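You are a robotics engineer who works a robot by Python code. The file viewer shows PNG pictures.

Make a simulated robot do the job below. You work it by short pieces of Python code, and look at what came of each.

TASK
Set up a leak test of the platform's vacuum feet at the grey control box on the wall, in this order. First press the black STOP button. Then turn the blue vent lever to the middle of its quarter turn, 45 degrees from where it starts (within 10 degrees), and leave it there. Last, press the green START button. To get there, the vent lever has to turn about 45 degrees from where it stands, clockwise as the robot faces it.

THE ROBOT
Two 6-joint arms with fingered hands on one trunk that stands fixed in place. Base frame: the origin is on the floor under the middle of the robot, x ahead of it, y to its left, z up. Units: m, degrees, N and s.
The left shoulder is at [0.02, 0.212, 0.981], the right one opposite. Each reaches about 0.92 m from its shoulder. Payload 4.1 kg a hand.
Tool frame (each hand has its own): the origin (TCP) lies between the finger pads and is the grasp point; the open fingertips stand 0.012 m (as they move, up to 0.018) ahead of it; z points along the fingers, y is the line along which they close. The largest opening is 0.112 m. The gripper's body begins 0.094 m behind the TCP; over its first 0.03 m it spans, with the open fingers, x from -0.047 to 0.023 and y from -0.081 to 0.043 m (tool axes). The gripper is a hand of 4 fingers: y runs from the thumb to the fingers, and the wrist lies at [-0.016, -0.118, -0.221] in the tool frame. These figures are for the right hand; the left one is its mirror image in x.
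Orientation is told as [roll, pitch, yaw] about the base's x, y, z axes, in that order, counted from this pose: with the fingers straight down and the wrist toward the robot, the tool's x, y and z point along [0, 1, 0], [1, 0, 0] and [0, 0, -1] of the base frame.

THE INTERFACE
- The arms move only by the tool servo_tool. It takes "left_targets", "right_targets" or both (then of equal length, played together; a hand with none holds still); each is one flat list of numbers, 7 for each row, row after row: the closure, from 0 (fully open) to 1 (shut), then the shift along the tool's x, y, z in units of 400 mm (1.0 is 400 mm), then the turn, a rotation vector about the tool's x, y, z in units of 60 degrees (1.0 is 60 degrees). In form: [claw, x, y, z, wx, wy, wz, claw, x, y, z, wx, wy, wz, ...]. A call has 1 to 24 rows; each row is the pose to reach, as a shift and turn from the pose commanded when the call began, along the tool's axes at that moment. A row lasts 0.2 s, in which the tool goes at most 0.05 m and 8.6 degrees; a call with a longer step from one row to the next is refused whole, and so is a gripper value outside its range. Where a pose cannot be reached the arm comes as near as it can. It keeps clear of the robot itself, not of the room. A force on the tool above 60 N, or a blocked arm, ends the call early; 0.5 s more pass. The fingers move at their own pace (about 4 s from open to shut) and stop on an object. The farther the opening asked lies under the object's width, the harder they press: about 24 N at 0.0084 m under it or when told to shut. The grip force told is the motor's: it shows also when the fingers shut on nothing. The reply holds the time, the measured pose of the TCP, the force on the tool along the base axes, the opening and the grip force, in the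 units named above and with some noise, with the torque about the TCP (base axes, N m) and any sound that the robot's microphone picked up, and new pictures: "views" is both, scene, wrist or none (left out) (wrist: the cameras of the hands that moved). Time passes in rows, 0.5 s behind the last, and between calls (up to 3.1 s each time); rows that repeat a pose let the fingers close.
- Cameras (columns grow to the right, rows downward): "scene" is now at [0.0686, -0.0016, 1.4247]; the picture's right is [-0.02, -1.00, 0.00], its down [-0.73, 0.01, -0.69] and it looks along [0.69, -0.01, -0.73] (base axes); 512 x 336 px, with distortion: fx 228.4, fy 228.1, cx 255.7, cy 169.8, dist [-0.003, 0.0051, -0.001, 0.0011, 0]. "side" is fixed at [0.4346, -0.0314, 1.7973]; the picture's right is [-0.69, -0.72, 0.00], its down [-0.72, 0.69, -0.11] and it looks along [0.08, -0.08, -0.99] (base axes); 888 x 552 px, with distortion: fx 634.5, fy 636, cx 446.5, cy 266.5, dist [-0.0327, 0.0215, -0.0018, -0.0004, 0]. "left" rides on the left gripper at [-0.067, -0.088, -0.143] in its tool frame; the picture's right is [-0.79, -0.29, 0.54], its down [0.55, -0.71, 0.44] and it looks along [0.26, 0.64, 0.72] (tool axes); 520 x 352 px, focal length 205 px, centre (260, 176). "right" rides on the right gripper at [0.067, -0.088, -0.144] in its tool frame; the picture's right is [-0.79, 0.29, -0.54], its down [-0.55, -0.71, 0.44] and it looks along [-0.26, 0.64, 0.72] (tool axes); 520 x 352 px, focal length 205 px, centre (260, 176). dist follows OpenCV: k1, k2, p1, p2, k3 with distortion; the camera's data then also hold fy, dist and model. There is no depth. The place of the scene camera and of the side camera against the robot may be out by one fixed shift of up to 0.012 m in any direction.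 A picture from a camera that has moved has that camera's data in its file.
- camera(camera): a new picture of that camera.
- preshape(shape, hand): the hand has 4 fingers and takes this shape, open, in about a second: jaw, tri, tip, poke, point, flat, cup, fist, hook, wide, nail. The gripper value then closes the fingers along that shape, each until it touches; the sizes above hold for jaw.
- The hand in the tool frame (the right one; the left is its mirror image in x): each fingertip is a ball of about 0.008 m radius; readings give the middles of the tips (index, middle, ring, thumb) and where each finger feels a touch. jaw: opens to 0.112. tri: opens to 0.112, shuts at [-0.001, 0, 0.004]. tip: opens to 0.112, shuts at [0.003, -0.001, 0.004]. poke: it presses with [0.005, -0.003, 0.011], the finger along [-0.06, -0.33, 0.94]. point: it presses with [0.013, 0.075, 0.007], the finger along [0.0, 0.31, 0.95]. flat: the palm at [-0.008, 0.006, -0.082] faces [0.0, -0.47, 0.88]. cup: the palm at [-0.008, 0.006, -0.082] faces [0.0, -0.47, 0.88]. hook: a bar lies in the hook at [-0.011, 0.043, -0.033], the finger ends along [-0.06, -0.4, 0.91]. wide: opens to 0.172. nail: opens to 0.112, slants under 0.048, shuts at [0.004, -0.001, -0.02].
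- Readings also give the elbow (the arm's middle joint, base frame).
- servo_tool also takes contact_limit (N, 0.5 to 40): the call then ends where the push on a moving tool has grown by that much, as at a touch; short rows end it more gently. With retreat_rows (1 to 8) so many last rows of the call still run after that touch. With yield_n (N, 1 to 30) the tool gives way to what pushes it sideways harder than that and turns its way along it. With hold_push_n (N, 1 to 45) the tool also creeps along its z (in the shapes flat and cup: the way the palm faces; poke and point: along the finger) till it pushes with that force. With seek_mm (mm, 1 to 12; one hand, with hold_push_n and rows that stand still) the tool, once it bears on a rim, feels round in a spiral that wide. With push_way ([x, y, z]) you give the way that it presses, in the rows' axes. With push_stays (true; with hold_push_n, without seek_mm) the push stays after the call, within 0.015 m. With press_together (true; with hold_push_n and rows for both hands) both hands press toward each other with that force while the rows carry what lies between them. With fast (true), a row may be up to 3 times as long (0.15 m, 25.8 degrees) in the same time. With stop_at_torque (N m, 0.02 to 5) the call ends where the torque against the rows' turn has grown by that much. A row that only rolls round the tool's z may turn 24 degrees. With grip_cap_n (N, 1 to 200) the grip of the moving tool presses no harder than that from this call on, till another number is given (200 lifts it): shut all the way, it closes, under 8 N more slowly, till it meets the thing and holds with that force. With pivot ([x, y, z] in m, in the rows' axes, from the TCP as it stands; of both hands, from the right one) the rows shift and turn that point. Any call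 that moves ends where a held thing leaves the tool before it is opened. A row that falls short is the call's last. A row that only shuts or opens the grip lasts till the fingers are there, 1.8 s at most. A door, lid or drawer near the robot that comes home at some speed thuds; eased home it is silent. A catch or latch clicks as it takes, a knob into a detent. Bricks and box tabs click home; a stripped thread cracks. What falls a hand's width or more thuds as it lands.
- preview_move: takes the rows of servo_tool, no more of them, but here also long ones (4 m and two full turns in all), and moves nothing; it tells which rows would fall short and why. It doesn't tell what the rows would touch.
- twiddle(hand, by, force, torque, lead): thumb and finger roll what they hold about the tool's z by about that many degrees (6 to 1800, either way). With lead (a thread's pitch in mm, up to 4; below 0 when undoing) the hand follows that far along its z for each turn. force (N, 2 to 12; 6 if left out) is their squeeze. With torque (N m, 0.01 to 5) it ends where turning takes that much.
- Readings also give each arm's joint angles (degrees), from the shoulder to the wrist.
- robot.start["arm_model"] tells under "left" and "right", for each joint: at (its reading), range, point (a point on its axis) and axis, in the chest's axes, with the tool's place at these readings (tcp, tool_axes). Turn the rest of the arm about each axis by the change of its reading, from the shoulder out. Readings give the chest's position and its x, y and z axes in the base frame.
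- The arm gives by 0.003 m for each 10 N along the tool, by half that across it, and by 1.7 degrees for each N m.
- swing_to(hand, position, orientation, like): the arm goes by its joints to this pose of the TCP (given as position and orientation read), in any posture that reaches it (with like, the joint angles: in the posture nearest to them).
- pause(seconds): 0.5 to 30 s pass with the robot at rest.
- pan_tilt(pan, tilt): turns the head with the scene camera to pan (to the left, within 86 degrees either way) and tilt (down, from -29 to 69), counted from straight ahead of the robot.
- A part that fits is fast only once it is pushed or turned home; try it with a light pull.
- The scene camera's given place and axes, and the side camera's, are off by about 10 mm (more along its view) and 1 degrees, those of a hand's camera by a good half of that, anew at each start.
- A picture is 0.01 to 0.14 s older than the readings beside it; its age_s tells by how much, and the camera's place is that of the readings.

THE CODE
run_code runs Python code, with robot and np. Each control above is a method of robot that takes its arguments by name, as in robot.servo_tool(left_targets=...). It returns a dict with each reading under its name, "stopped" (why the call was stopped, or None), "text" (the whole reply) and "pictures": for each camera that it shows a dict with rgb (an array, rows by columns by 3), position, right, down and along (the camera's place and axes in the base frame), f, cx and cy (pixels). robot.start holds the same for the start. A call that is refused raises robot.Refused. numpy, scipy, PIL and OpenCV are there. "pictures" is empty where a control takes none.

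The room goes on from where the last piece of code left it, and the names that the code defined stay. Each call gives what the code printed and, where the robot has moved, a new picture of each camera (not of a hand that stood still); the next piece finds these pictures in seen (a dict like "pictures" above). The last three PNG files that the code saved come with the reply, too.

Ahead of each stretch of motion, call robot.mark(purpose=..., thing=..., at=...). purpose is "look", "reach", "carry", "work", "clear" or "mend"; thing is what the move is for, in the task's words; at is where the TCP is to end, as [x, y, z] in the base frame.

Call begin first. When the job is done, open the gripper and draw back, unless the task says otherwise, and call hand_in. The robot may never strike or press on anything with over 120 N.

Request:
begin()

```text
The code runs in /workdir/runs/start0.
t: 0.0
left_position: [0.3802, 0.0996, 1.2091]
left_orientation: [-0.1, 0.1, -11.9]
left_force: [-0.6, -0.1, 1.0]
left_moment: [0.01, 0.01, -0.03]
left_grip_width: 0.1114
left_gripper_force: 0.2
left_shape: jaw
left_fingertips: [[-0.0118, 0.0632, 0.0039], [0.0117, 0.0639, 0.0033], [0.0345, 0.0629, 0.0], [-0.0004, -0.064, 0.002]]
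left_joint angles: [-50.5, 0.4, 0.0, 99.3, -36.8, 67.4, 42.8]
left_elbow: [0.0444, 0.3104, 1.3354]
right_position: [0.4571, -0.2797, 1.1891]
right_orientation: [0.1, 0.0, -11.9]
right_force: [0.1, -0.8, 0.7]
right_moment: [0.04, -0.01, 0.03]
right_grip_width: 0.1114
right_gripper_force: 0.0
right_shape: jaw
right_fingertips: [[0.0122, 0.0631, 0.0041], [-0.011, 0.064, 0.0038], [-0.0336, 0.0646, 0.0005], [0.001, -0.0642, 0.0021]]
right_joint angles: [-24.0, 0.7, 0.0, 94.5, -41.6, 63.8, 41.0]
right_elbow: [0.0546, -0.3224, 1.3361]
chest position: [-0.0011, 0.0008, 0.9811]
chest axes: [[1.0, 0.0, 0.0], [0.0, 1.0, 0.0], [0.0, 0.0, 1.0]]
head pan, tilt: [-0.9, 46.6]
at 0 s; pictures: scene, right, left, side
```

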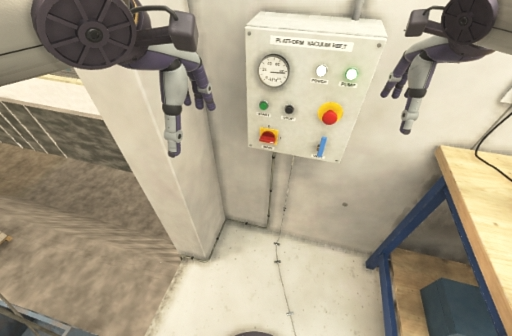

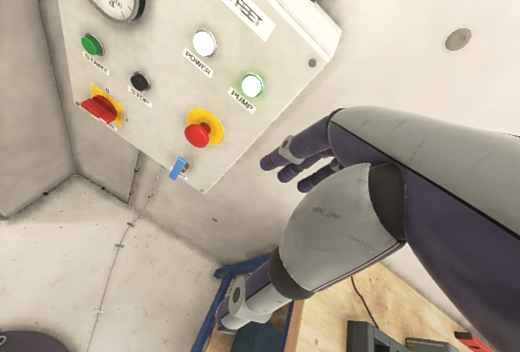

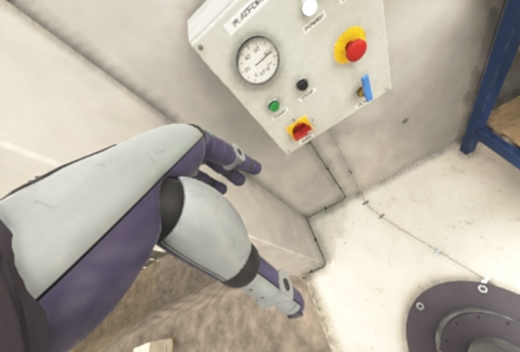

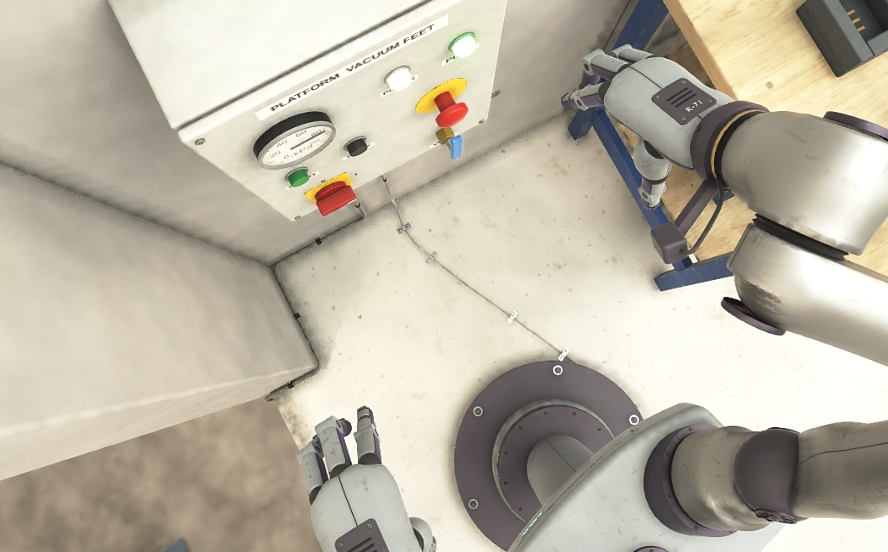

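```python
from PIL import Image
import cv2, json
P0 = robot.start['pictures']
for k,v in P0.items():
    print(k, {a:(np.round(b,4).tolist() if a!='rgb' and not isinstance(b,str) else (b.shape if a=='rgb' else b)) for a,b in v.items()})
print(robot.start.keys())
print(robot.start['arm_model'])
def crop(pic, box, s, name):
    im = Image.fromarray(np.asarray(pic['rgb']).astype(np.uint8)).crop(box)
    im = im.resize((im.width*s, im.height*s), Image.BICUBIC); im.save(name)
crop(P0['scene'], (235,0,405,175), 6, 'a.png')
crop(P0['side'], (230,0,510,240), 4, 'b.png')
crop(P0['right'], (50,0,350,210), 4, 'c.png')
```

```text
scene {'position': [0.0686, -0.0016, 1.4247], 'right': [-0.0163, -0.9999, 0.0], 'down': [-0.7267, 0.0118, -0.6868], 'along': [0.6867, -0.0112, -0.7268], 'f': 228.4, 'cx': 255.7, 'cy': 169.8, 'fy': 228.1, 'dist': [-0.003, 0.0051, -0.001, 0.0011, 0.0], 'model': 'radial', 'age_s': 0.022, 'rgb': (336, 512, 3)}
right {'position': [0.3842, -0.1962, 1.3322], 'right': [0.1184, -0.8338, 0.5393], 'down': [-0.8077, -0.3967, -0.4363], 'along': [0.5776, -0.3839, -0.7204], 'f': 205.1, 'cx': 260.0, 'cy': 176.0, 'age_s': 0.032, 'rgb': (352, 520, 3)}
left {'position': [0.2795, 0.0523, 1.3514], 'right': [-0.4424, -0.7175, -0.5381], 'down': [-0.5824, 0.6861, -0.4359], 'along': [0.682, 0.1206, -0.7213], 'f': 205.1, 'cx': 260.0, 'cy': 176.0, 'age_s': 0.029, 'rgb': (352, 520, 3)}
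side {'position': [0.4346, -0.0314, 1.7973], 'right': [-0.692, -0.7219, 0.0], 'down': [-0.7176, 0.6878, -0.1094], 'along': [0.079, -0.0757, -0.994], 'f': 634.5, 'cx': 446.5, 'cy': 266.5, 'fy': 636.0, 'dist': [-0.0327, 0.0215, -0.0018, -0.0004, 0.0], 'model': 'radial', 'age_s': 0.054, 'rgb': (552, 888, 3)}
dict_keys(['stopped', 'text', 't', 'left_position', 'left_orientation', 'left_force', 'left_moment', 'left_grip_width', 'left_gripper_force', 'left_shape', 'left_fingertips', 'left_joint angles', 'left_elbow', 'right_position', 'right_orientation', 'right_force', 'right_moment', 'right_grip_width', 'right_gripper_force', 'right_shape', 'right_fingertips', 'right_joint angles', 'right_elbow', 'chest position', 'chest axes', 'head pan, tilt', 'pictures', 'arm_model'])
{'left': {'at': [-50.5, 0.44, 0.0, 99.33, -36.82, 67.42, 42.8], 'range': [[-129.0, 129.0], [-84.0, 118.0], [0.0, 0.0], [2.0, 147.0], [-164.0, 164.0], [-115.0, 115.0], [-172.0, 172.0]], 'point': [[0.02, 0.1566, -0.1514], [0.02, 0.2119, 0.0], [0.0206, 0.2496, 0.1051], [0.0449, 0.311, 0.3598], [0.1052, 0.2494, 0.4041], [0.2676, 0.1399, 0.4489], [0.3087, 0.1311, 0.393]], 'axis': [[0.0, 0.3429, 0.9394], [0.7717, 0.5975, -0.2181], [0.0, 0.0, 0.0], [0.7717, 0.5975, -0.2181], [-0.6268, 0.7726, -0.1013], [0.6824, 0.607, 0.4072], [-0.5879, 0.1249, 0.7992]], 'slides': [False, False, False, False, False, False, False], 'tcp': [0.3796, 0.0991, 0.2275], 'tool_axes': [[0.2056, 0.9786, -0.0017], [0.9787, -0.2056, -0.001], [-0.0013, -0.0014, -1.0]]}, 'right': {'at': [-24.02, 0.7, 0.0, 94.46, -41.58, 63.76, 41.01], 'range': [[-129.0, 129.0], [-84.0, 118.0], [0.0, 0.0], [2.0, 147.0], [-164.0, 164.0], [-115.0, 115.0], [-172.0, 172.0]], 'point': [[0.02, -0.1566, -0.1514], [0.02, -0.2119, 0.0], [0.0213, -0.2497, 0.1051], [0.0573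, -0.3238, 0.3549], [0.1421, -0.2979, 0.3943], [0.3382, -0.2722, 0.4294], [0.3795, -0.2808, 0.3735]], 'axis': [[0.0, 0.3429, -0.9394], [-0.407, 0.858, 0.3132], [0.0, 0.0, 0.0], [-0.407, 0.858, 0.3132], [0.9097, 0.4117, 0.0545], [-0.359, 0.8457, -0.3949], [0.5893, -0.1227, -0.7985]], 'slides': [False, False, False, False, False, False, False], 'tcp': [0.4574, -0.2802, 0.208], 'tool_axes': [[0.204, 0.979, 0.0001], [0.979, -0.204, 0.0002], [0.0002, 0.0001, -1.0]]}}
at 0 s; pictures: a.png, b.png, c.png
```

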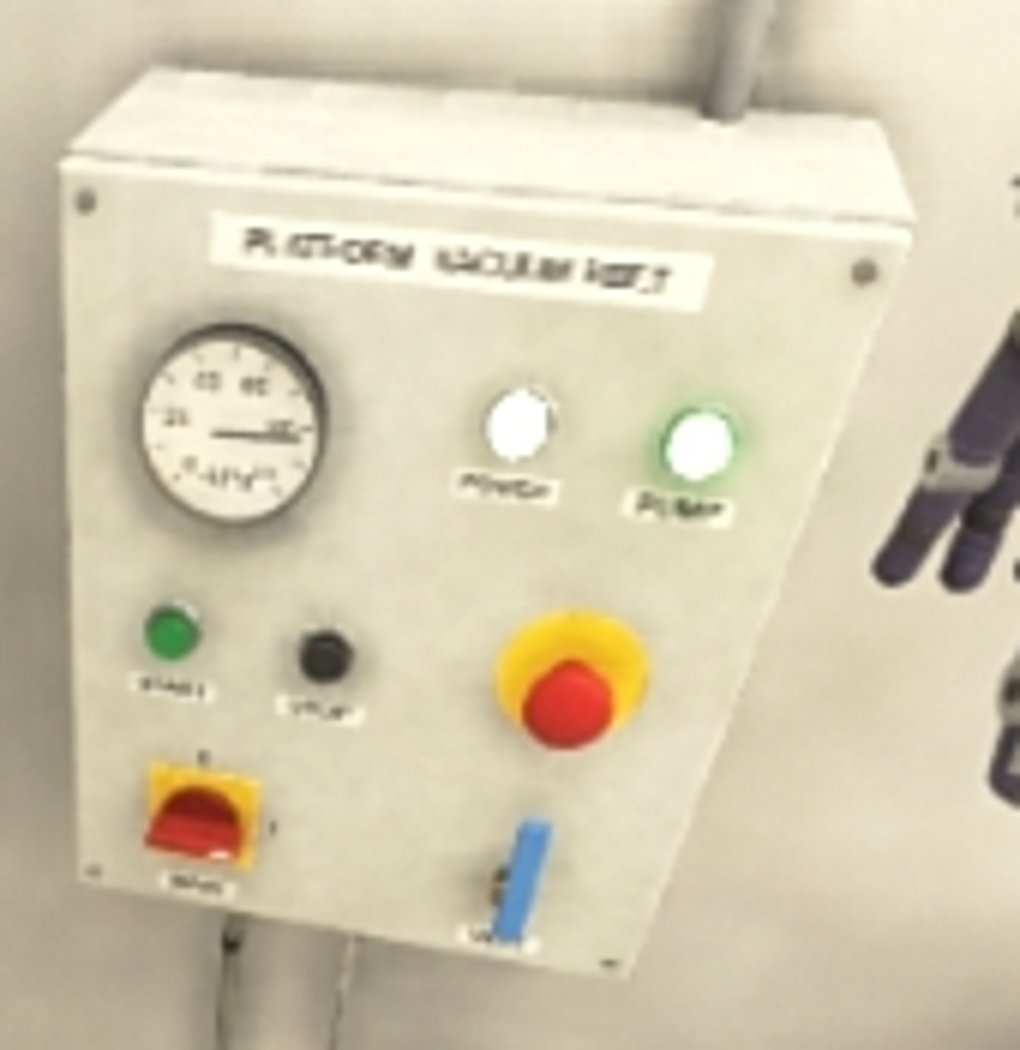

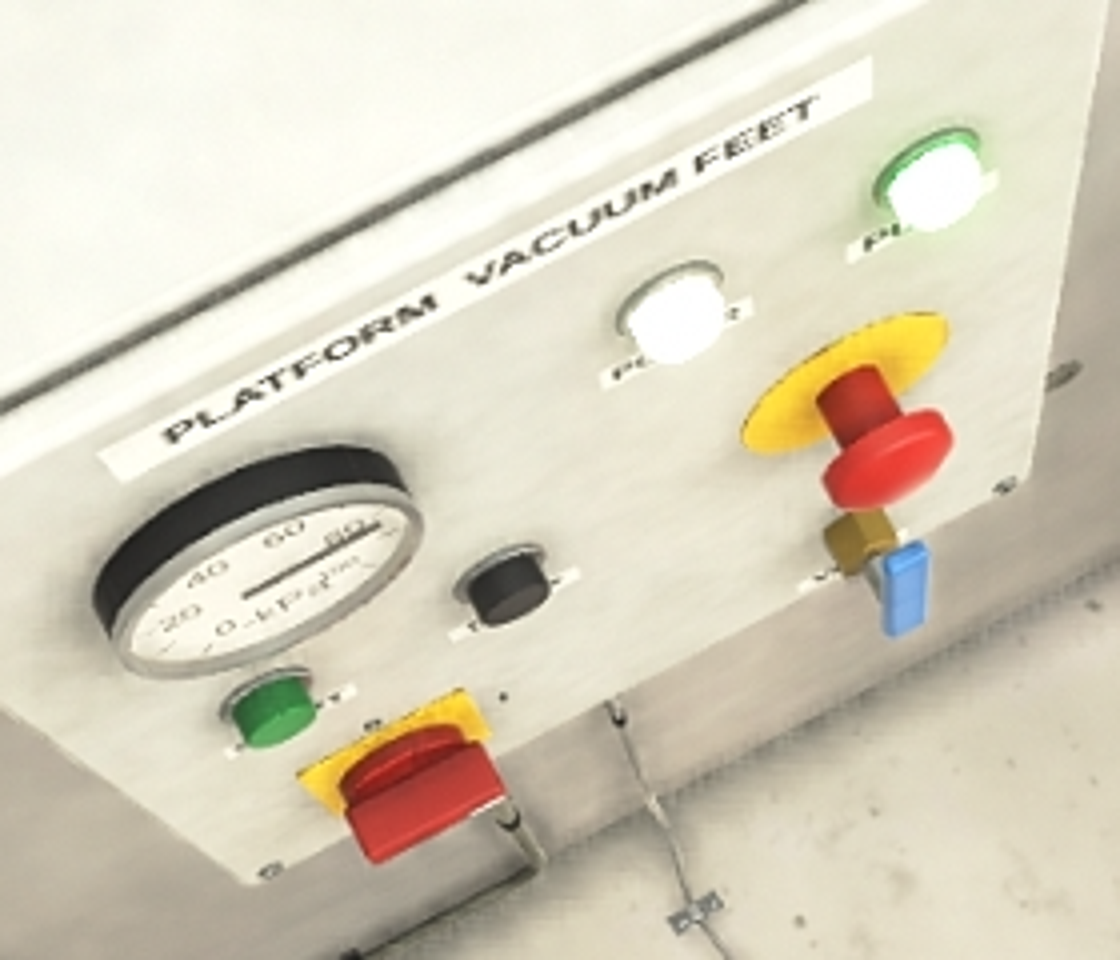

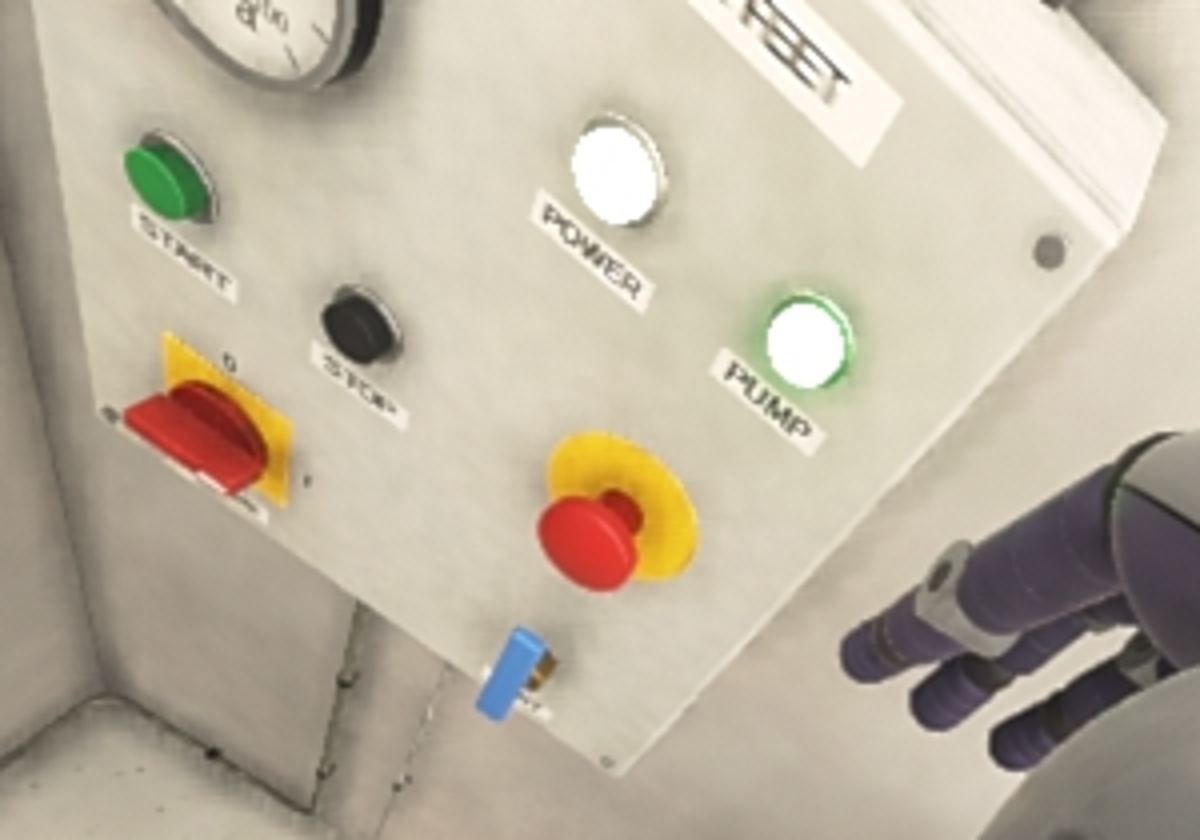

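```python
crop(P0['left'], (180,0,400,165), 5, 'a.png')
def multi(items, name):
    ims=[]
    for pic,box,s in items:
        im = Image.fromarray(np.asarray(pic['rgb']).astype(np.uint8)).crop(box)
        ims.append(im.resize((im.width*s, im.height*s), Image.BICUBIC))
    W=sum(i.width for i in ims); H=max(i.height for i in ims)
    o=Image.new('RGB',(W,H)); x=0
    for i in ims: o.paste(i,(x,0)); x+=i.width
    o.save(name)
multi([(P0['scene'],(305,128,341,168),16),(P0['side'],(430,120,472,165),14)],'b.png')
multi([(P0['right'],(160,148,200,188),15),(P0['left'],(345,66,385,106),15)],'c.png')
```

```text
at 0 s; pictures: a.png, b.png, c.png
```

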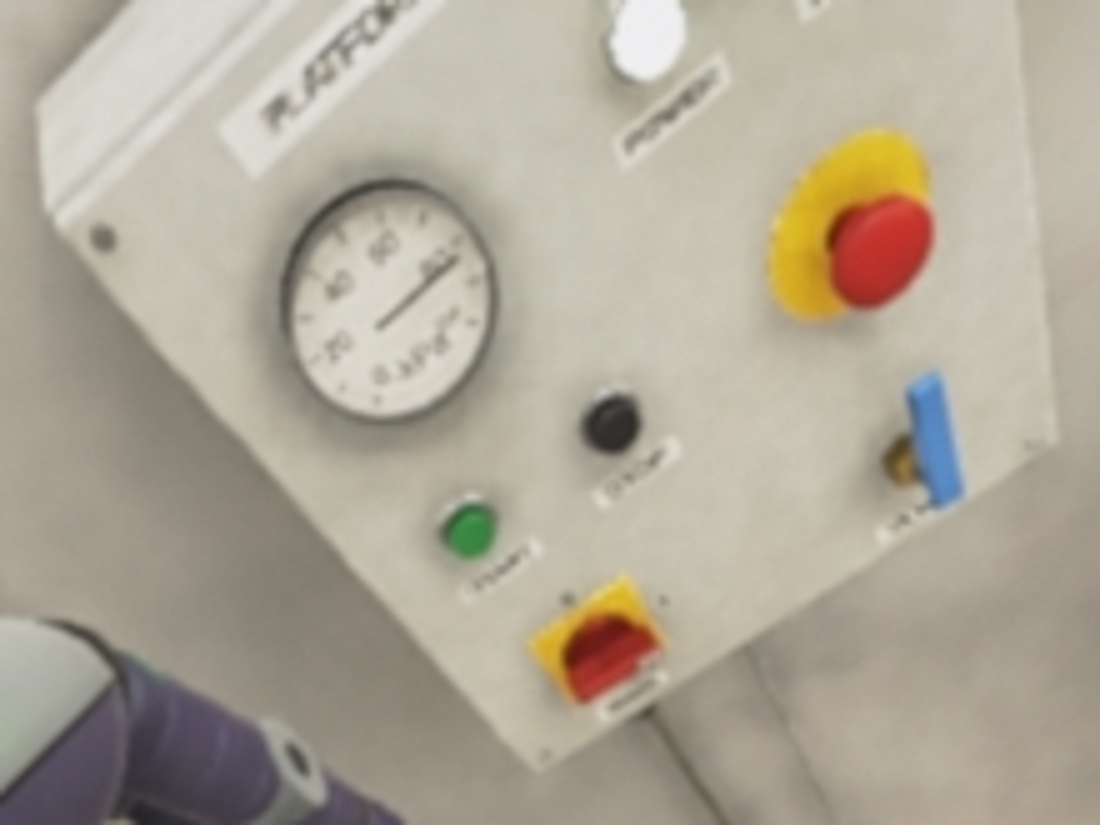

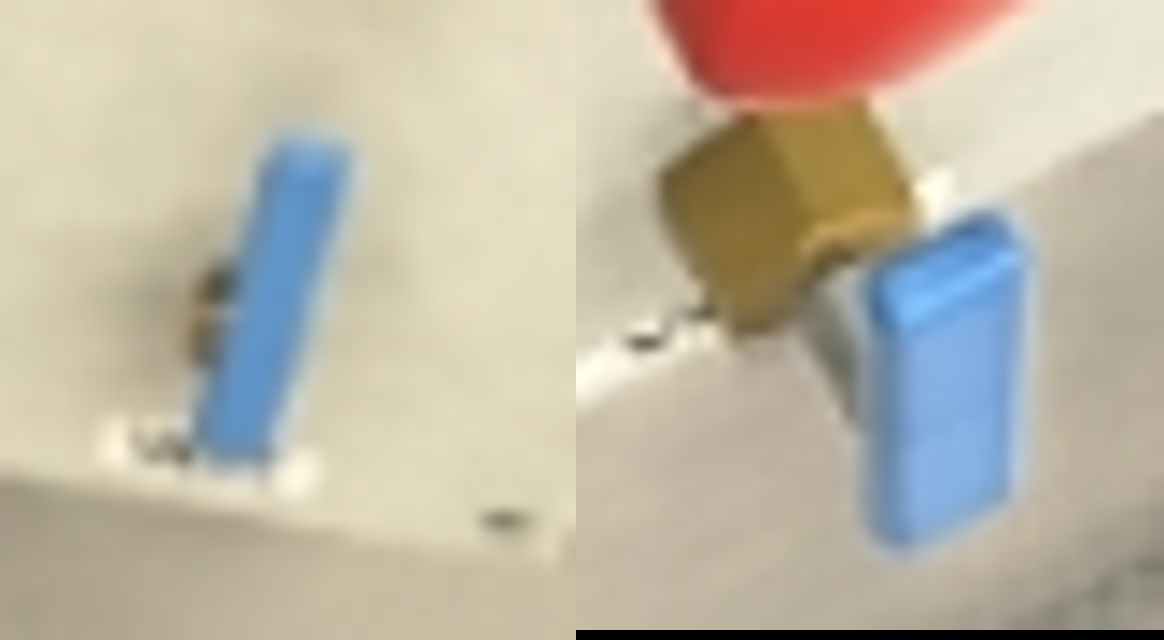

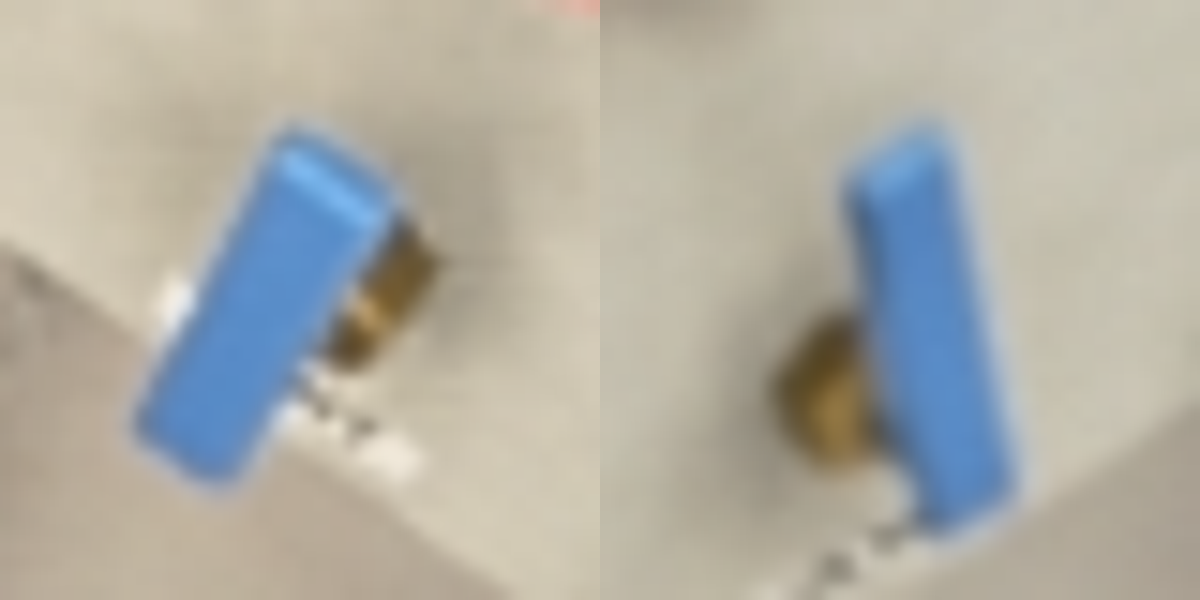

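```python
from scipy.optimize import least_squares
from scipy.spatial.transform import Rotation as Rot
def camR(p): return np.array([p['right'],p['down'],p['along']],float).T
def proj(p, X, dt=np.zeros(3), dr=np.zeros(3)):
    # corrections in camera axes
    R=camR(p); x=(np.atleast_2d(X)-np.array(p['position']))@R - dt
    x=x@Rot.from_rotvec(dr).as_matrix()
    a=x[:,0]/x[:,2]; b=x[:,1]/x[:,2]
    if 'dist' in p:
        k1,k2,p1,p2,k3=p['dist']; r2=a*a+b*b; g=1+k1*r2+k2*r2**2+k3*r2**3
        a,b=a*g+2*p1*a*b+p2*(r2+2*a*a), b*g+p1*(r2+2*b*b)+2*p2*a*b
    return np.stack([p['f']*a+p['cx'], p.get('fy',p['f'])*b+p['cy']],1)
def c(x0,y0,s,X,Y): return (x0+X/s, y0+Y/s)
obs={}
def add(cam,x0,y0,s,d):
    for k,(X,Y) in d.items(): obs[(cam,k)]=c(x0,y0,s,X,Y)
add('scene',235,0,6,dict(TL=(85,201),TR=(864,272),BL=(94,872),BR=(610,963),start=(171,634),stop=(324,658),estop=(567,706)))
add('scene',305,128,16,dict(lt=(308,160),lb=(232,467)))
add('side',230,0,4,dict(BL=(271,871),BR=(1005,486),start=(279,722),stop=(515,602),estop=(890,465)))
add('side',0,0,1,dict(TL=(200,141.5)))
add('side',430,120,14,dict(lt=(379,288),lb=(376,525)))
add('right',50,0,4,dict(TR=(1048,251),BL=(110,413),BR=(607,762),start=(157,184),stop=(353,331),estop=(585,543)))
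add('right',160,148,15,dict(lt=(325,195),lb=(180,462)))
add('left',180,0,5,dict(TL=(103,238),BL=(545,757),BR=(1032,446),start=(469,533),stop=(611,426),estop=(884,251)))
add('left',345,66,15,dict(lt=(305,175),lb=(375,515)))
cams=['scene','side','right','left']; names=sorted({k for _,k in obs})
def res(v):
    C=v[:24].reshape(4,6); X=v[24:].reshape(-1,3); r=[]
    for (cam,k),uv in obs.items():
        i=cams.index(cam); r+=list((proj(P0[cam],X[names.index(k)],C[i,:3],C[i,3:])[0]-uv)/0.5)
    for i in range(4):
        s=1 if i<2 else 0.55
        r+=list(C[i,:3]/(0.007*s))+list(C[i,3:]/(np.radians(0.65)*s))
    return np.array(r)
v0=np.r_[np.zeros(24),np.tile([0.6,-0.1,1.1],len(names))]
S=least_squares(res,v0,x_scale=0.01)
C=S.x[:24].reshape(4,6); X=dict(zip(names,S.x[24:].reshape(-1,3)))
cov=np.linalg.inv(S.jac.T@S.jac); sd=np.sqrt(np.diag(cov))[24:].reshape(-1,3)
for i,k in enumerate(names): print(k,X[k].round(4),sd[i].round(4))
print(C[:,:3].round(4), np.degrees(C[:,3:]).round(2))
print(np.round(S.fun[:2*len(obs)]*0.5,1))
A=np.array([X[k] for k in ['TL','TR','BL','BR']]); u,s,vt=np.linalg.svd(A-A.mean(0)); n=vt[2]*np.sign(vt[2][0]); print(n,s, np.degrees(np.arctan2(n[1],n[0])))
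for k in names: print(k, round(float((X[k]-A.mean(0))@n),4))
```

```text
BL [0.7037 0.0106 0.8929] [0.0066 0.0036 0.0081]
BR [ 0.6251 -0.281   0.8895] [0.0059 0.0047 0.0086]
TL [0.7086 0.0116 1.2482] [0.0056 0.0031 0.0036]
TR [ 0.6331 -0.2841  1.2478] [0.0153 0.007  0.0058]
estop [ 0.6153 -0.212   1.0666] [0.005  0.0036 0.0054]
lb [ 0.6025 -0.2095  0.9303] [0.0053 0.0039 0.0076]
lt [ 0.6041 -0.2099  1.0021] [0.0051 0.0037 0.0064]
start [ 0.6847 -0.0286  1.0614] [0.0057 0.0031 0.0054]
stop [ 0.6635 -0.1039  1.0621] [0.0054 0.0031 0.0054]
[[-0.0031 -0.0021  0.0006]
 [ 0.0003  0.0013  0.0023]
 [-0.0022 -0.0003  0.0054]
 [-0.0007 -0.001  -0.0063]] [[ 0.32  0.   -0.71]
 [-0.17 -0.12 -0.21]
 [ 0.11  0.07  0.05]
 [ 0.1   0.27  0.2 ]]
[ 0.1  0.3 -0.  -0.3 -0.1 -0.4 -0.1  0.3 -0.3  0.3 -0.  -0.   0.2  0.
  0.3  0.4 -0.1 -0.7  0.1  0.1 -0.2 -0.   0.1  0.1 -0.1 -0.4  0.1  0.1
 -0.   0.   0.   0.2  0.1 -0.1 -0.1  0.1  0.1  0.3 -0.1 -0.3  0.2 -0.3
 -0.5  0.   0.1  0.3  0.2 -0.2 -0.  -0.  -0.1 -0.1 -0.5  0.2  0.5 -0.2
  0.1 -0.   0.6 -0.1 -0.7 -0.1 -0.2 -0.1  0.4  0.5]
[ 0.9671215  -0.2536639  -0.01818306] [0.3569322  0.30354807 0.00201905] -14.696914102754747
BL 0.001
BR -0.001
TL -0.001
TR 0.001
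estop -0.0311
lb -0.0417
lt -0.0414
start -0.0105
stop -0.0119
at 0 s; pictures: none, as the robot has not moved
```

```python
# structured panel model
def frame(yaw):
    n=np.array([np.cos(yaw),np.sin(yaw),0]); u=np.array([np.sin(yaw),-np.cos(yaw),0]); return np.array([u,[0,0,1],-n]).T
def pts(v):
    O=v[:3]; F=frame(v[3]); W,H=v[4:6]
    L=dict(TL=[-W,H,0],TR=[W,H,0],BL=[-W,-H,0],BR=[W,-H,0],start=[v[6],v[8],v[9]],stop=[v[7],v[8],v[9]],estop=v[10:13],lt=[v[13],v[15],v[17]],lb=[v[14],v[16],v[17]])
    return {k:O+F@np.array(p) for k,p in L.items()},L
def res2(v):
    C=v[:24].reshape(4,6); X,_=pts(v[24:]); r=[]
    for (cam,k),uv in obs.items():
        i=cams.index(cam); r+=list((proj(P0[cam],X[k],C[i,:3],C[i,3:])[0]-uv)/(0.4 if k!='estop' else 1.5))
    for i in range(4):
        s=1 if i<2 else 0.55
        r+=list(C[i,:3]/(0.007*s))+list(C[i,3:]/(np.radians(0.65)*s))
    return np.array(r)
v0=np.r_[np.zeros(24),0.667,-0.135,1.07,-0.256,0.15,0.178,-0.11,-0.03,-0.01,0.011,0.09,0,0.03,0.09,0.09,-0.07,-0.14,0.042]
S2=least_squares(res2,v0,x_scale=0.01); C=S2.x[:24].reshape(4,6); X,L=pts(S2.x[24:]); O=S2.x[24:27]; yaw=S2.x[27]; F=frame(yaw)
print(np.degrees(yaw),O,S2.cost)
for k in X: print(k,X[k].round(4),np.round(L[k],4))
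# rectified views
def rect(pic,Ci,u0,u1,v0,v1,w,ppm=5000):
    us=np.arange(u0,u1,1/ppm); vs=np.arange(v1,v0,-1/ppm); U,V=np.meshgrid(us,vs)
    Pw=O+np.stack([U.ravel(),V.ravel(),np.full(U.size,w)],1)@F.T
    q=proj(pic,Pw,Ci[:3],Ci[3:])-0.5
    return cv2.remap(np.asarray(pic['rgb']).astype(np.uint8),q[:,0].reshape(U.shape).astype(np.float32),q[:,1].reshape(U.shape).astype(np.float32),cv2.INTER_CUBIC)
ul=(L['lt'][0]+L['lb'][0])/2
rows=[]
for w in [0.0,0.018,L['lt'][2]]:
    r=[]
    for i,cam in enumerate(cams):
        im=rect(P0[cam],C[i],ul-0.035,ul+0.035,-0.16,-0.06,w,4000).copy()
        for vv in np.arange(-0.15,-0.06,0.01):
            y=int((-0.06-vv)*4000); cv2.line(im,(135,y),(145,y),(255,0,0),1); cv2.putText(im,'%d'%round(vv*1000),(0,y+4),0,0.35,(0,0,0))
        r.append(im)
    rows.append(np.hstack(r))
Image.fromarray(np.vstack(rows)).save('a.png')
```

```text
-15.539024371955332 [ 0.66947909 -0.13497283  1.06880765] 18.638355788890085
TL [0.7102 0.0116 1.2496] [-0.1521  0.1808  0.    ]
TR [ 0.6287 -0.2815  1.2496] [0.1521 0.1808 0.    ]
BL [0.7102 0.0116 0.888 ] [-0.1521 -0.1808  0.    ]
BR [ 0.6287 -0.2815  0.888 ] [ 0.1521 -0.1808  0.    ]
start [ 0.6881 -0.0286  1.0607] [-0.1075 -0.0081  0.0106]
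stop [ 0.6671 -0.1041  1.0607] [-0.0291 -0.0081  0.0106]
estop [ 0.6177 -0.2123  1.0662] [ 0.0884 -0.0026  0.0292]
lt [ 0.6067 -0.2101  1.0015] [ 0.0892 -0.0673  0.0403]
lb [ 0.6067 -0.2102  0.9273] [ 0.0893 -0.1415  0.0403]
at 0 s; pictures: a.png
```

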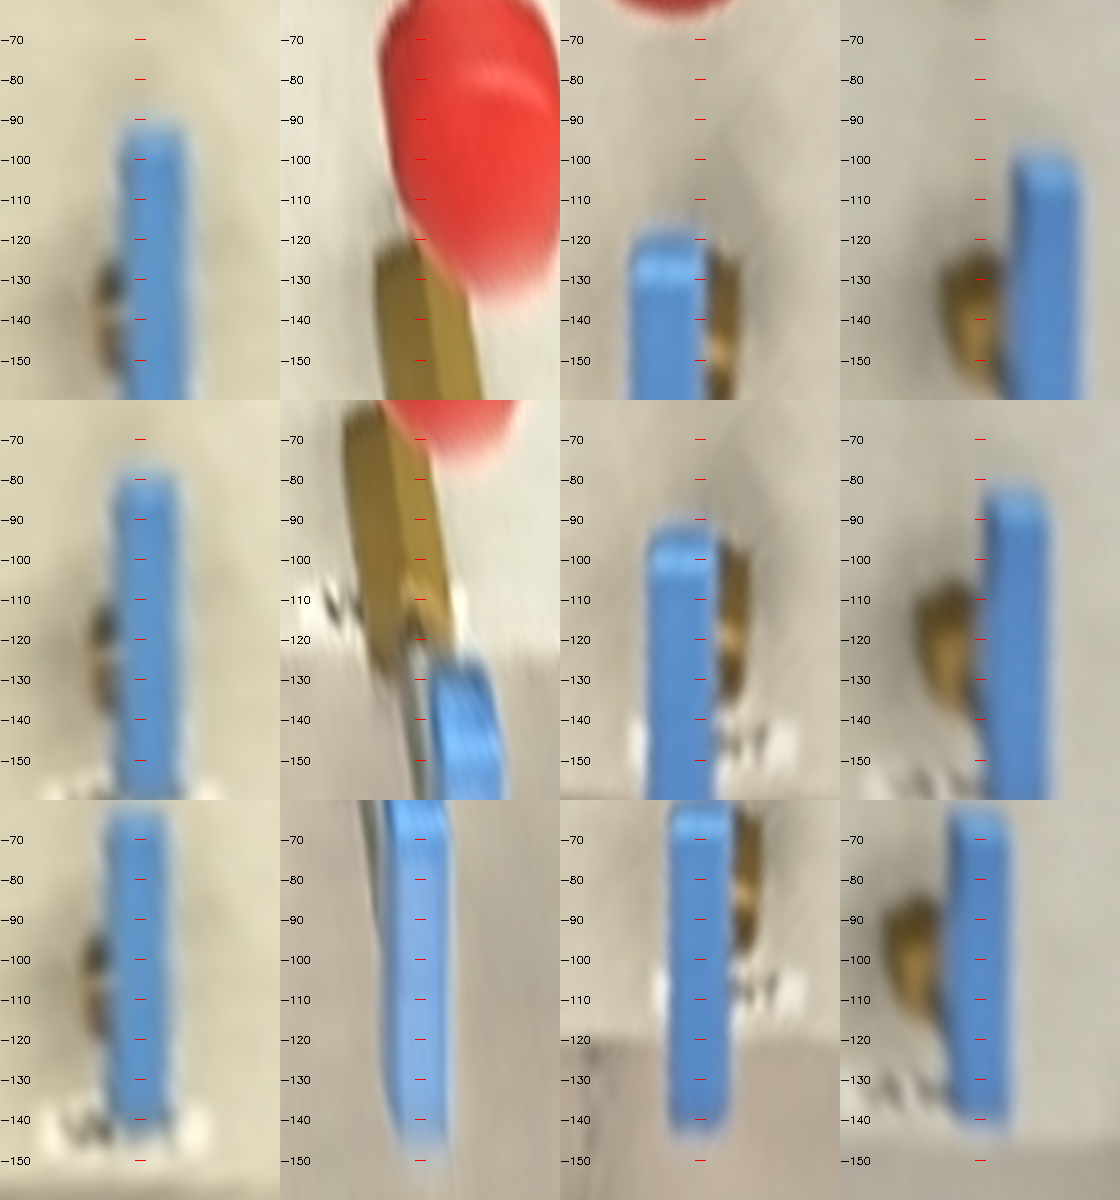

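```python
AM=robot.start['arm_model']; chest=np.array(robot.start['chest position'])
def fk(q,hand='right'):
    m=AM[hand]; R=np.eye(3); t=np.zeros(3); J=[]
    for i in range(7):
        a=np.array(m['axis'][i]); p=np.array(m['point'][i]); J.append(R@p+t+chest)
        if np.linalg.norm(a)<.5: continue
        Ri=Rot.from_rotvec(a/np.linalg.norm(a)*np.radians(q[i]-m['at'][i])).as_matrix()
        t=t+R@(p-Ri@p); R=R@Ri
    return R@np.array(m['tcp'])+t+chest, R@np.array(m['tool_axes']).T, np.array(J)
idx=[0,1,3,4,5,6]
def ik(p,R,q0,hand='right'):
    rg=np.array(AM[hand]['range'])[idx]
    def f(x):
        q=np.zeros(7); q[idx]=x; pp,RR,_=fk(q,hand)
        return np.r_[(pp-p)*1000, np.degrees(Rot.from_matrix(RR@R.T).as_rotvec())*3]
    s=least_squares(f,np.clip(np.array(q0,float)[idx],rg[:,0]+.01,rg[:,1]-.01),bounds=(rg[:,0],rg[:,1]))
    q=np.zeros(7); q[idx]=s.x; return q,np.linalg.norm(s.fun)
R00=np.array([[0,1,0],[1,0,0],[0,0,-1]],float).T
def o2R(o): return Rot.from_euler('xyz',o,degrees=True).as_matrix()@R00
def R2o(R): return Rot.from_matrix(R@R00.T).as_euler('xyz',degrees=True)
U,V,Wn=F.T; N=-Wn
def Rface(roll,pitch=0):
    # z into panel, y up at roll 0; roll clockwise as the robot sees it; pitch tips z toward tool +y
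    R=np.array([-U,V,N]).T
    return R@Rot.from_euler('z',roll,degrees=True).as_matrix()@Rot.from_euler('x',-pitch,degrees=True).as_matrix()
from scipy.spatial.transform import Slerp
p0=np.array(robot.start['right_position']); R0=o2R(robot.start['right_orientation']); q0=np.array(robot.start['right_joint angles'])
print(R0.round(3))
def follow(p0,R0,q,p1,R1,n=12):
    sl=Slerp([0,1],Rot.from_matrix([R0,R1])); e=0; mx=0
    for s in np.linspace(0,1,n+1)[1:]:
        qn,ee=ik(p0+(p1-p0)*s,sl(s).as_matrix(),q); e=max(e,ee); mx=max(mx,np.abs(qn-q).max()); q=qn
    return q,e,mx
piv=O+F@np.array([0.0892,-0.133,0.037])
for roll in [-90,-45,0,45,90,135]:
    R1=Rface(roll); p1=X['stop']+Wn*0.06
    q,e,mx=follow(p0,R0,q0,p1,R1); print(roll,'stop',q.round(0),round(e,1),round(mx),fk(q)[2][[3,5]].round(2).tolist())
    q,e,mx=follow(p1,R1,q,piv+V*0.05,R1); print(roll,'   lever',q.round(0),round(e,1),round(mx),fk(q)[2][[3,5]].round(2).tolist())
```

```text
[[ 0.206  0.979  0.   ]
 [ 0.979 -0.206  0.002]
 [ 0.002  0.    -1.   ]]
-90 stop [ -18.   29.    0.  126. -164.   56.   62.] 47.8 18 [[0.22, -0.25, 1.29], [0.36, -0.07, 1.11]]
-90    lever [  -6.   30.    0.  130. -164.   59.   61.] 87.1 1 [[0.24, -0.29, 1.27], [0.37, -0.14, 1.07]]
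-45 stop [ -19.   43.    0.  128. -164.  101.  111.] 54.7 21 [[0.29, -0.21, 1.24], [0.36, -0.04, 1.02]]
-45    lever [  -6.   48.    0.  131. -164.  111.  117.] 90.3 1 [[0.32, -0.26, 1.2], [0.37, -0.1, 0.96]]
0 stop [ -15.   49.    0.  123. -164.  115.  154.] 26.8 22 [[0.31, -0.21, 1.21], [0.39, -0.04, 0.98]]
0    lever [  -1.   50.    0.  128. -164.  115.  161.] 55.9 1 [[0.33, -0.28, 1.18], [0.39, -0.12, 0.94]]
45 stop [ -29.   56.    0.  106. -124.  115.  172.] 81.1 24 [[0.31, -0.12, 1.2], [0.44, 0.07, 1.02]]
45    lever [  -0.   51.    0.  124. -164.  115.  172.] 106.5 5 [[0.33, -0.28, 1.18], [0.41, -0.13, 0.94]]
90 stop [ -36.   97.    0.    2. -102.  112.  172.] 120.9 83 [[0.32, 0.02, 0.97], [0.55, 0.17, 1.08]]
90    lever [ -23.  100.    0.    2. -101.  111.  172.] 130.3 1 [[0.35, -0.04, 0.94], [0.62, 0.06, 1.02]]
135 stop [-38.  82.   0.   2. -70. 110. 172.] 144.4 80 [[0.31, -0.0, 1.08], [0.54, 0.09, 1.25]]
135    lever [-25.  82.   0.   2. -64. 109. 172.] 152.7 1 [[0.36, -0.07, 1.05], [0.62, -0.03, 1.19]]
at 0 s; pictures: none, as the robot has not moved
```

```python
rng=np.random.default_rng(0)
def allik(p,R,hand='right',n=25):
    rg=np.array(AM[hand]['range']); out=[]
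    for _ in range(n):
        q,e=ik(p,R,rng.uniform(rg[:,0],rg[:,1])*0.8,hand)
        if e<0.5 and not any(np.abs(q-o).max()<2 for o in out): out.append(q)
    return out
import time; t=time.time()
pl0=np.array(robot.start['left_position']); Rl0=o2R(robot.start['left_orientation']); ql0=np.array(robot.start['left_joint angles'])
for hand,(pp,RR,qq) in dict(right=(p0,R0,q0),left=(pl0,Rl0,ql0)).items():
  for pitch in [0,-18,-30,-45]:
    for key in ['stop','start']:
      R1=Rface(0,pitch)
      for nm,tip in dict(poke=[0.005,-0.003,0.011],point=[0.013,0.075,0.007]).items():
        tip=np.array(tip)*([1,1,1] if hand=='right' else [-1,1,1])
        p1=X[key]-R1@tip; q=qq; sl=Slerp([0,1],Rot.from_matrix([RR,R1])); e=0
        for s in np.linspace(0,1,7)[1:]:
            q,ee=ik(pp+(p1-pp)*s,sl(s).as_matrix(),q,hand); e=max(e,ee)
        print(hand,pitch,key,nm,q.round(0),round(e,1))
print(time.time()-t)
for roll in [-90,-45,90,135]:
    print(roll,[q.round(0).tolist() for q in allik(piv+V*0.05,Rface(roll),n=15)])
print(time.time()-t)
```

```text
right 0 stop poke [ -12.   54.    0.  113. -164.  115.  154.] 16.9
right 0 stop point [  -9.   61.    0.  112. -164.  115.  156.] 32.5
right 0 start poke [ -18.   62.    0.  101. -164.  113.  150.] 4.1
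right 0 start point [ -15.   69.    0.   99. -164.  115.  152.] 14.7
right -18 stop poke [ -14.   45.    0.  119. -160.   98.  153.] 0.0
right -18 stop point [ -11.   53.    0.  124. -162.  110.  158.] 0.0
right -18 start poke [ -22.   52.    0.  108. -152.   96.  149.] 0.0
right -18 start point [ -20.   59.    0.  113. -153.  106.  155.] 0.0
right -30 stop poke [ -17.   38.    0.  119. -151.   82.  149.] 0.0
right -30 stop point [ -16.   44.    0.  129. -153.   95.  157.] 0.0
right -30 start poke [ -25.   46.    0.  108. -143.   81.  145.] 0.0
right -30 start point [ -25.   51.    0.  118. -144.   93.  154.] 0.0
right -45 stop poke [ -20.   33.    0.  115. -137.   63.  139.] 0.0
right -45 stop point [ -21.   34.    0.  128. -140.   74.  150.] 0.0
right -45 start poke [ -28.   41.    0.  104. -128.   64.  134.] 0.0
right -45 start point [ -29.   42.    0.  118. -131.   74.  146.] 0.0
left 0 stop poke [ -28.   63.    0.   99. -164.  102.  160.] 48.2
left 0 stop point [ -25.   72.    0.   96. -164.  108.  163.] 54.2
left 0 start poke [ -22.   59.    0.  103. -164.  102.  163.] 63.7
left 0 start point [ -19.   69.    0.  100. -164.  109.  166.] 69.8
left -18 stop poke [ -28.   52.    0.  105. -164.   80.  155.] 28.7
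left -18 stop point [ -26.   59.    0.  111. -164.   92.  159.] 35.4
left -18 start poke [ -22.   47.    0.  108. -164.   78.  156.] 45.6
left -18 start point [ -20.   55.    0.  113. -164.   91.  160.] 53.2
left -30 stop poke [ -27.   46.    0.  105. -164.   62.  153.] 13.7
left -30 stop point [ -26.   50.    0.  115. -164.   77.  156.] 21.6
left -30 start poke [ -21.   41.    0.  106. -164.   59.  152.] 30.2
left -30 start point [ -20.   45.    0.  117. -164.   74.  155.] 39.6
left -45 stop poke [ -26.   41.    0.  100. -158.   40.  146.] 0.0
left -45 stop point [ -25.   40.    0.  115. -164.   54.  153.] 1.6
left -45 start poke [ -19.   37.    0.  101. -164.   35.  149.] 7.6
left -45 start point [ -18.   36.    0.  116. -164.   49.  151.] 18.5
1.8323869705200195
-90 [[-3.0, 31.0, 0.0, 135.0, -19.0, -70.0, -105.0], [15.0, 32.0, 0.0, 123.0, 140.0, 63.0, 87.0]]
-45 [[17.0, 48.0, 0.0, 121.0, 144.0, 101.0, 114.0], [-1.0, 47.0, 0.0, 134.0, -20.0, -110.0, -72.0]]
90 [[-24.0, 54.0, 0.0, 97.0, 69.0, -97.0, 50.0], [-18.0, 52.0, 0.0, 122.0, -113.0, 104.0, -108.0]]
135 [[-24.0, 42.0, 0.0, 98.0, 83.0, -70.0, 74.0], [-20.0, 40.0, 0.0, 124.0, -108.0, 74.0, -82.0]]
2.8667848110198975
at 0 s; pictures: none, as the robot has not moved
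```

```python
rgR=np.array(AM['right']['range'])[idx]
def margin(q): x=q[idx]; return np.minimum(x-rgR[:,0],rgR[:,1]-x).min()
def Rg(roll,down,left):
    return Rot.from_rotvec(V*np.radians(left)).as_matrix()@Rot.from_rotvec(-U*np.radians(down)).as_matrix()@Rface(roll)
qs=np.array([-16,44,0,129,-153,95,157.])
RN=lambda a: Rot.from_rotvec(N*np.radians(a)).as_matrix()
print('pinch')
for down in [15,25,35,45]:
    for left in [-15,0,15,25,35]:
        R1=Rg(-90,down,left); o=[]
        q=np.array([-5,25,0,125,-140,50,60.])
        for a in [0,45]:
            q,e=ik(piv+RN(a)@V*0.045,RN(a)@R1,q); o+=[q.round(0).tolist(),round(e,1),round(margin(q))]
        print(down,left,*o)
print('point')
tipP=np.array([0.013,0.075,0.007])
for roll in [-20,0,10]:
  for down in [20,30]:
    for left in [0,10,20]:
        R1=Rg(roll,down,left); o=[]
        for tp in [X['stop'],X['start'],piv+V*0.055-U*0.016,piv+RN(45)@(V*0.055-U*0.016)]:
            q,e=ik(tp-R1@tipP,R1,qs); o+=[(round(e),round(margin(q)))]
        print(roll,down,left,o,q.round(0))
```

```text
pinch
15 -15 [-4.0, 28.0, 0.0, 128.0, -164.0, 52.0, 69.0] 35.5 0 [-2.0, 34.0, 0.0, 134.0, -164.0, 81.0, 117.0] 77.9 0
15 0 [-4.0, 24.0, 0.0, 124.0, -164.0, 34.0, 62.0] 70.2 0 [-3.0, 39.0, 0.0, 135.0, -164.0, 93.0, 118.0] 117.3 0
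15 15 [-1.0, 22.0, 0.0, 115.0, -164.0, 10.0, 51.0] 100.3 0 [-4.0, 46.0, 0.0, 135.0, -164.0, 108.0, 121.0] 156.2 0
15 25 [14.0, 26.0, 0.0, 124.0, -74.0, -51.0, -64.0] 0.0 23 [24.0, 47.0, 0.0, 122.0, -72.0, -100.0, -64.0] 0.0 15
15 35 [19.0, 30.0, 0.0, 116.0, -93.0, -57.0, -53.0] 0.0 31 [27.0, 51.0, 0.0, 113.0, -83.0, -103.0, -62.0] 0.0 12
25 -15 [-3.0, 25.0, 0.0, 124.0, -164.0, 36.0, 72.0] 27.2 0 [-1.0, 28.0, 0.0, 132.0, -164.0, 63.0, 117.0] 89.4 0
25 0 [-2.0, 23.0, 0.0, 118.0, -164.0, 18.0, 63.0] 58.3 0 [-3.0, 31.0, 0.0, 133.0, -164.0, 72.0, 114.0] 128.7 0
25 15 [6.0, 22.0, 0.0, 125.0, -60.0, -37.0, -60.0] 0.0 22 [22.0, 40.0, 0.0, 127.0, -64.0, -89.0, -52.0] 0.0 20
25 25 [13.0, 25.0, 0.0, 120.0, -85.0, -43.0, -46.0] 0.0 27 [26.0, 44.0, 0.0, 120.0, -77.0, -92.0, -52.0] 0.0 23
25 35 [18.0, 28.0, 0.0, 111.0, -104.0, -52.0, -35.0] 0.0 36 [28.0, 48.0, 0.0, 111.0, -87.0, -96.0, -51.0] 0.0 19
35 -15 [-1.0, 23.0, 0.0, 119.0, -164.0, 21.0, 75.0] 19.6 0 [0.0, 23.0, 0.0, 126.0, -164.0, 43.0, 115.0] 100.2 0
35 0 [1.0, 22.0, 0.0, 112.0, -164.0, 3.0, 65.0] 46.6 0 [-1.0, 23.0, 0.0, 126.0, -164.0, 43.0, 108.0] 137.7 0
35 15 [7.0, 22.0, 0.0, 120.0, -80.0, -29.0, -35.0] 0.0 27 [24.0, 37.0, 0.0, 123.0, -72.0, -81.0, -39.0] 0.0 24
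35 25 [13.0, 25.0, 0.0, 113.0, -103.0, -39.0, -21.0] 0.0 34 [27.0, 41.0, 0.0, 115.0, -83.0, -86.0, -39.0] 0.0 29
35 35 [17.0, 29.0, 0.0, 103.0, -118.0, -50.0, -14.0] 0.0 44 [29.0, 46.0, 0.0, 106.0, -93.0, -90.0, -39.0] 0.0 25
45 -15 [1.0, 22.0, 0.0, 112.0, -164.0, 6.0, 79.0] 13.0 0 [2.0, 21.0, 0.0, 118.0, -164.0, 22.0, 114.0] 109.9 0
45 0 [-2.0, 21.0, 0.0, 118.0, -63.0, -12.0, -30.0] 0.0 29 [20.0, 31.0, 0.0, 125.0, -65.0, -67.0, -23.0] 0.0 22
45 15 [9.0, 23.0, 0.0, 111.0, -111.0, -29.0, 0.0] 0.0 36 [25.0, 36.0, 0.0, 117.0, -82.0, -76.0, -25.0] 0.0 30
45 25 [13.0, 27.0, 0.0, 103.0, -125.0, -41.0, 6.0] 0.0 39 [28.0, 40.0, 0.0, 109.0, -92.0, -81.0, -25.0] 0.0 34
45 35 [16.0, 31.0, 0.0, 93.0, -133.0, -54.0, 7.0] 0.0 31 [29.0, 44.0, 0.0, 100.0, -100.0, -87.0, -26.0] 0.0 28
point
-20 20 0 [(26, 0), (9, 0), (52, 0), (64, 0)] [   4.   48.    0.  141. -164.  115.  147.]
-20 20 10 [(54, 0), (37, 0), (82, 0), (94, 0)] [   4.   46.    0.  141. -164.  111.  147.]
-20 20 20 [(82, 0), (66, 0), (111, 0), (123, 0)] [   3.   44.    0.  140. -164.  105.  146.]
-20 30 0 [(13, 0), (0, 2), (43, 0), (55, 0)] [   3.   39.    0.  144. -164.  100.  144.]
-20 30 10 [(42, 0), (25, 0), (72, 0), (85, 0)] [   3.   35.    0.  143. -164.   91.  142.]
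-20 30 20 [(70, 0), (53, 0), (101, 0), (113, 0)] [   3.   31.    0.  140. -164.   78.  137.]
0 20 0 [(0, 4), (0, 11), (25, 0), (36, 0)] [   4.   50.    0.  140. -164.  115.  164.]
0 20 10 [(21, 0), (5, 0), (48, 0), (60, 0)] [   4.   50.    0.  140. -164.  115.  166.]
0 20 20 [(49, 0), (33, 0), (76, 0), (88, 0)] [   4.   49.    0.  140. -164.  115.  168.]
0 30 0 [(0, 11), (0, 18), (9, 0), (21, 0)] [   4.   47.    0.  144. -164.  113.  164.]
0 30 10 [(10, 0), (0, 4), (38, 0), (51, 0)] [   4.   44.    0.  144. -164.  107.  163.]
0 30 20 [(38, 0), (21, 0), (68, 0), (80, 0)] [   3.   41.    0.  144. -164.  101.  162.]
10 20 0 [(0, 4), (0, 9), (21, 0), (26, 0)] [   4.   51.    0.  139. -164.  115.  172.]
10 20 10 [(3, 0), (0, 6), (32, 0), (44, 0)] [   4.   50.    0.  140. -164.  115.  172.]
10 20 20 [(31, 0), (15, 0), (58, 0), (70, 0)] [   3.   50.    0.  140. -164.  115.  172.]
10 30 0 [(0, 7), (0, 11), (5, 0), (3, 0)] [   4.   48.    0.  143. -164.  115.  172.]
10 30 10 [(0, 5), (0, 9), (19, 0), (32, 0)] [   4.   46.    0.  144. -164.  110.  172.]
10 30 20 [(20, 0), (3, 0), (49, 0), (61, 0)] [   3.   43.    0.  145. -164.  106.  172.]
at 0 s; pictures: none, as the robot has not moved
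```

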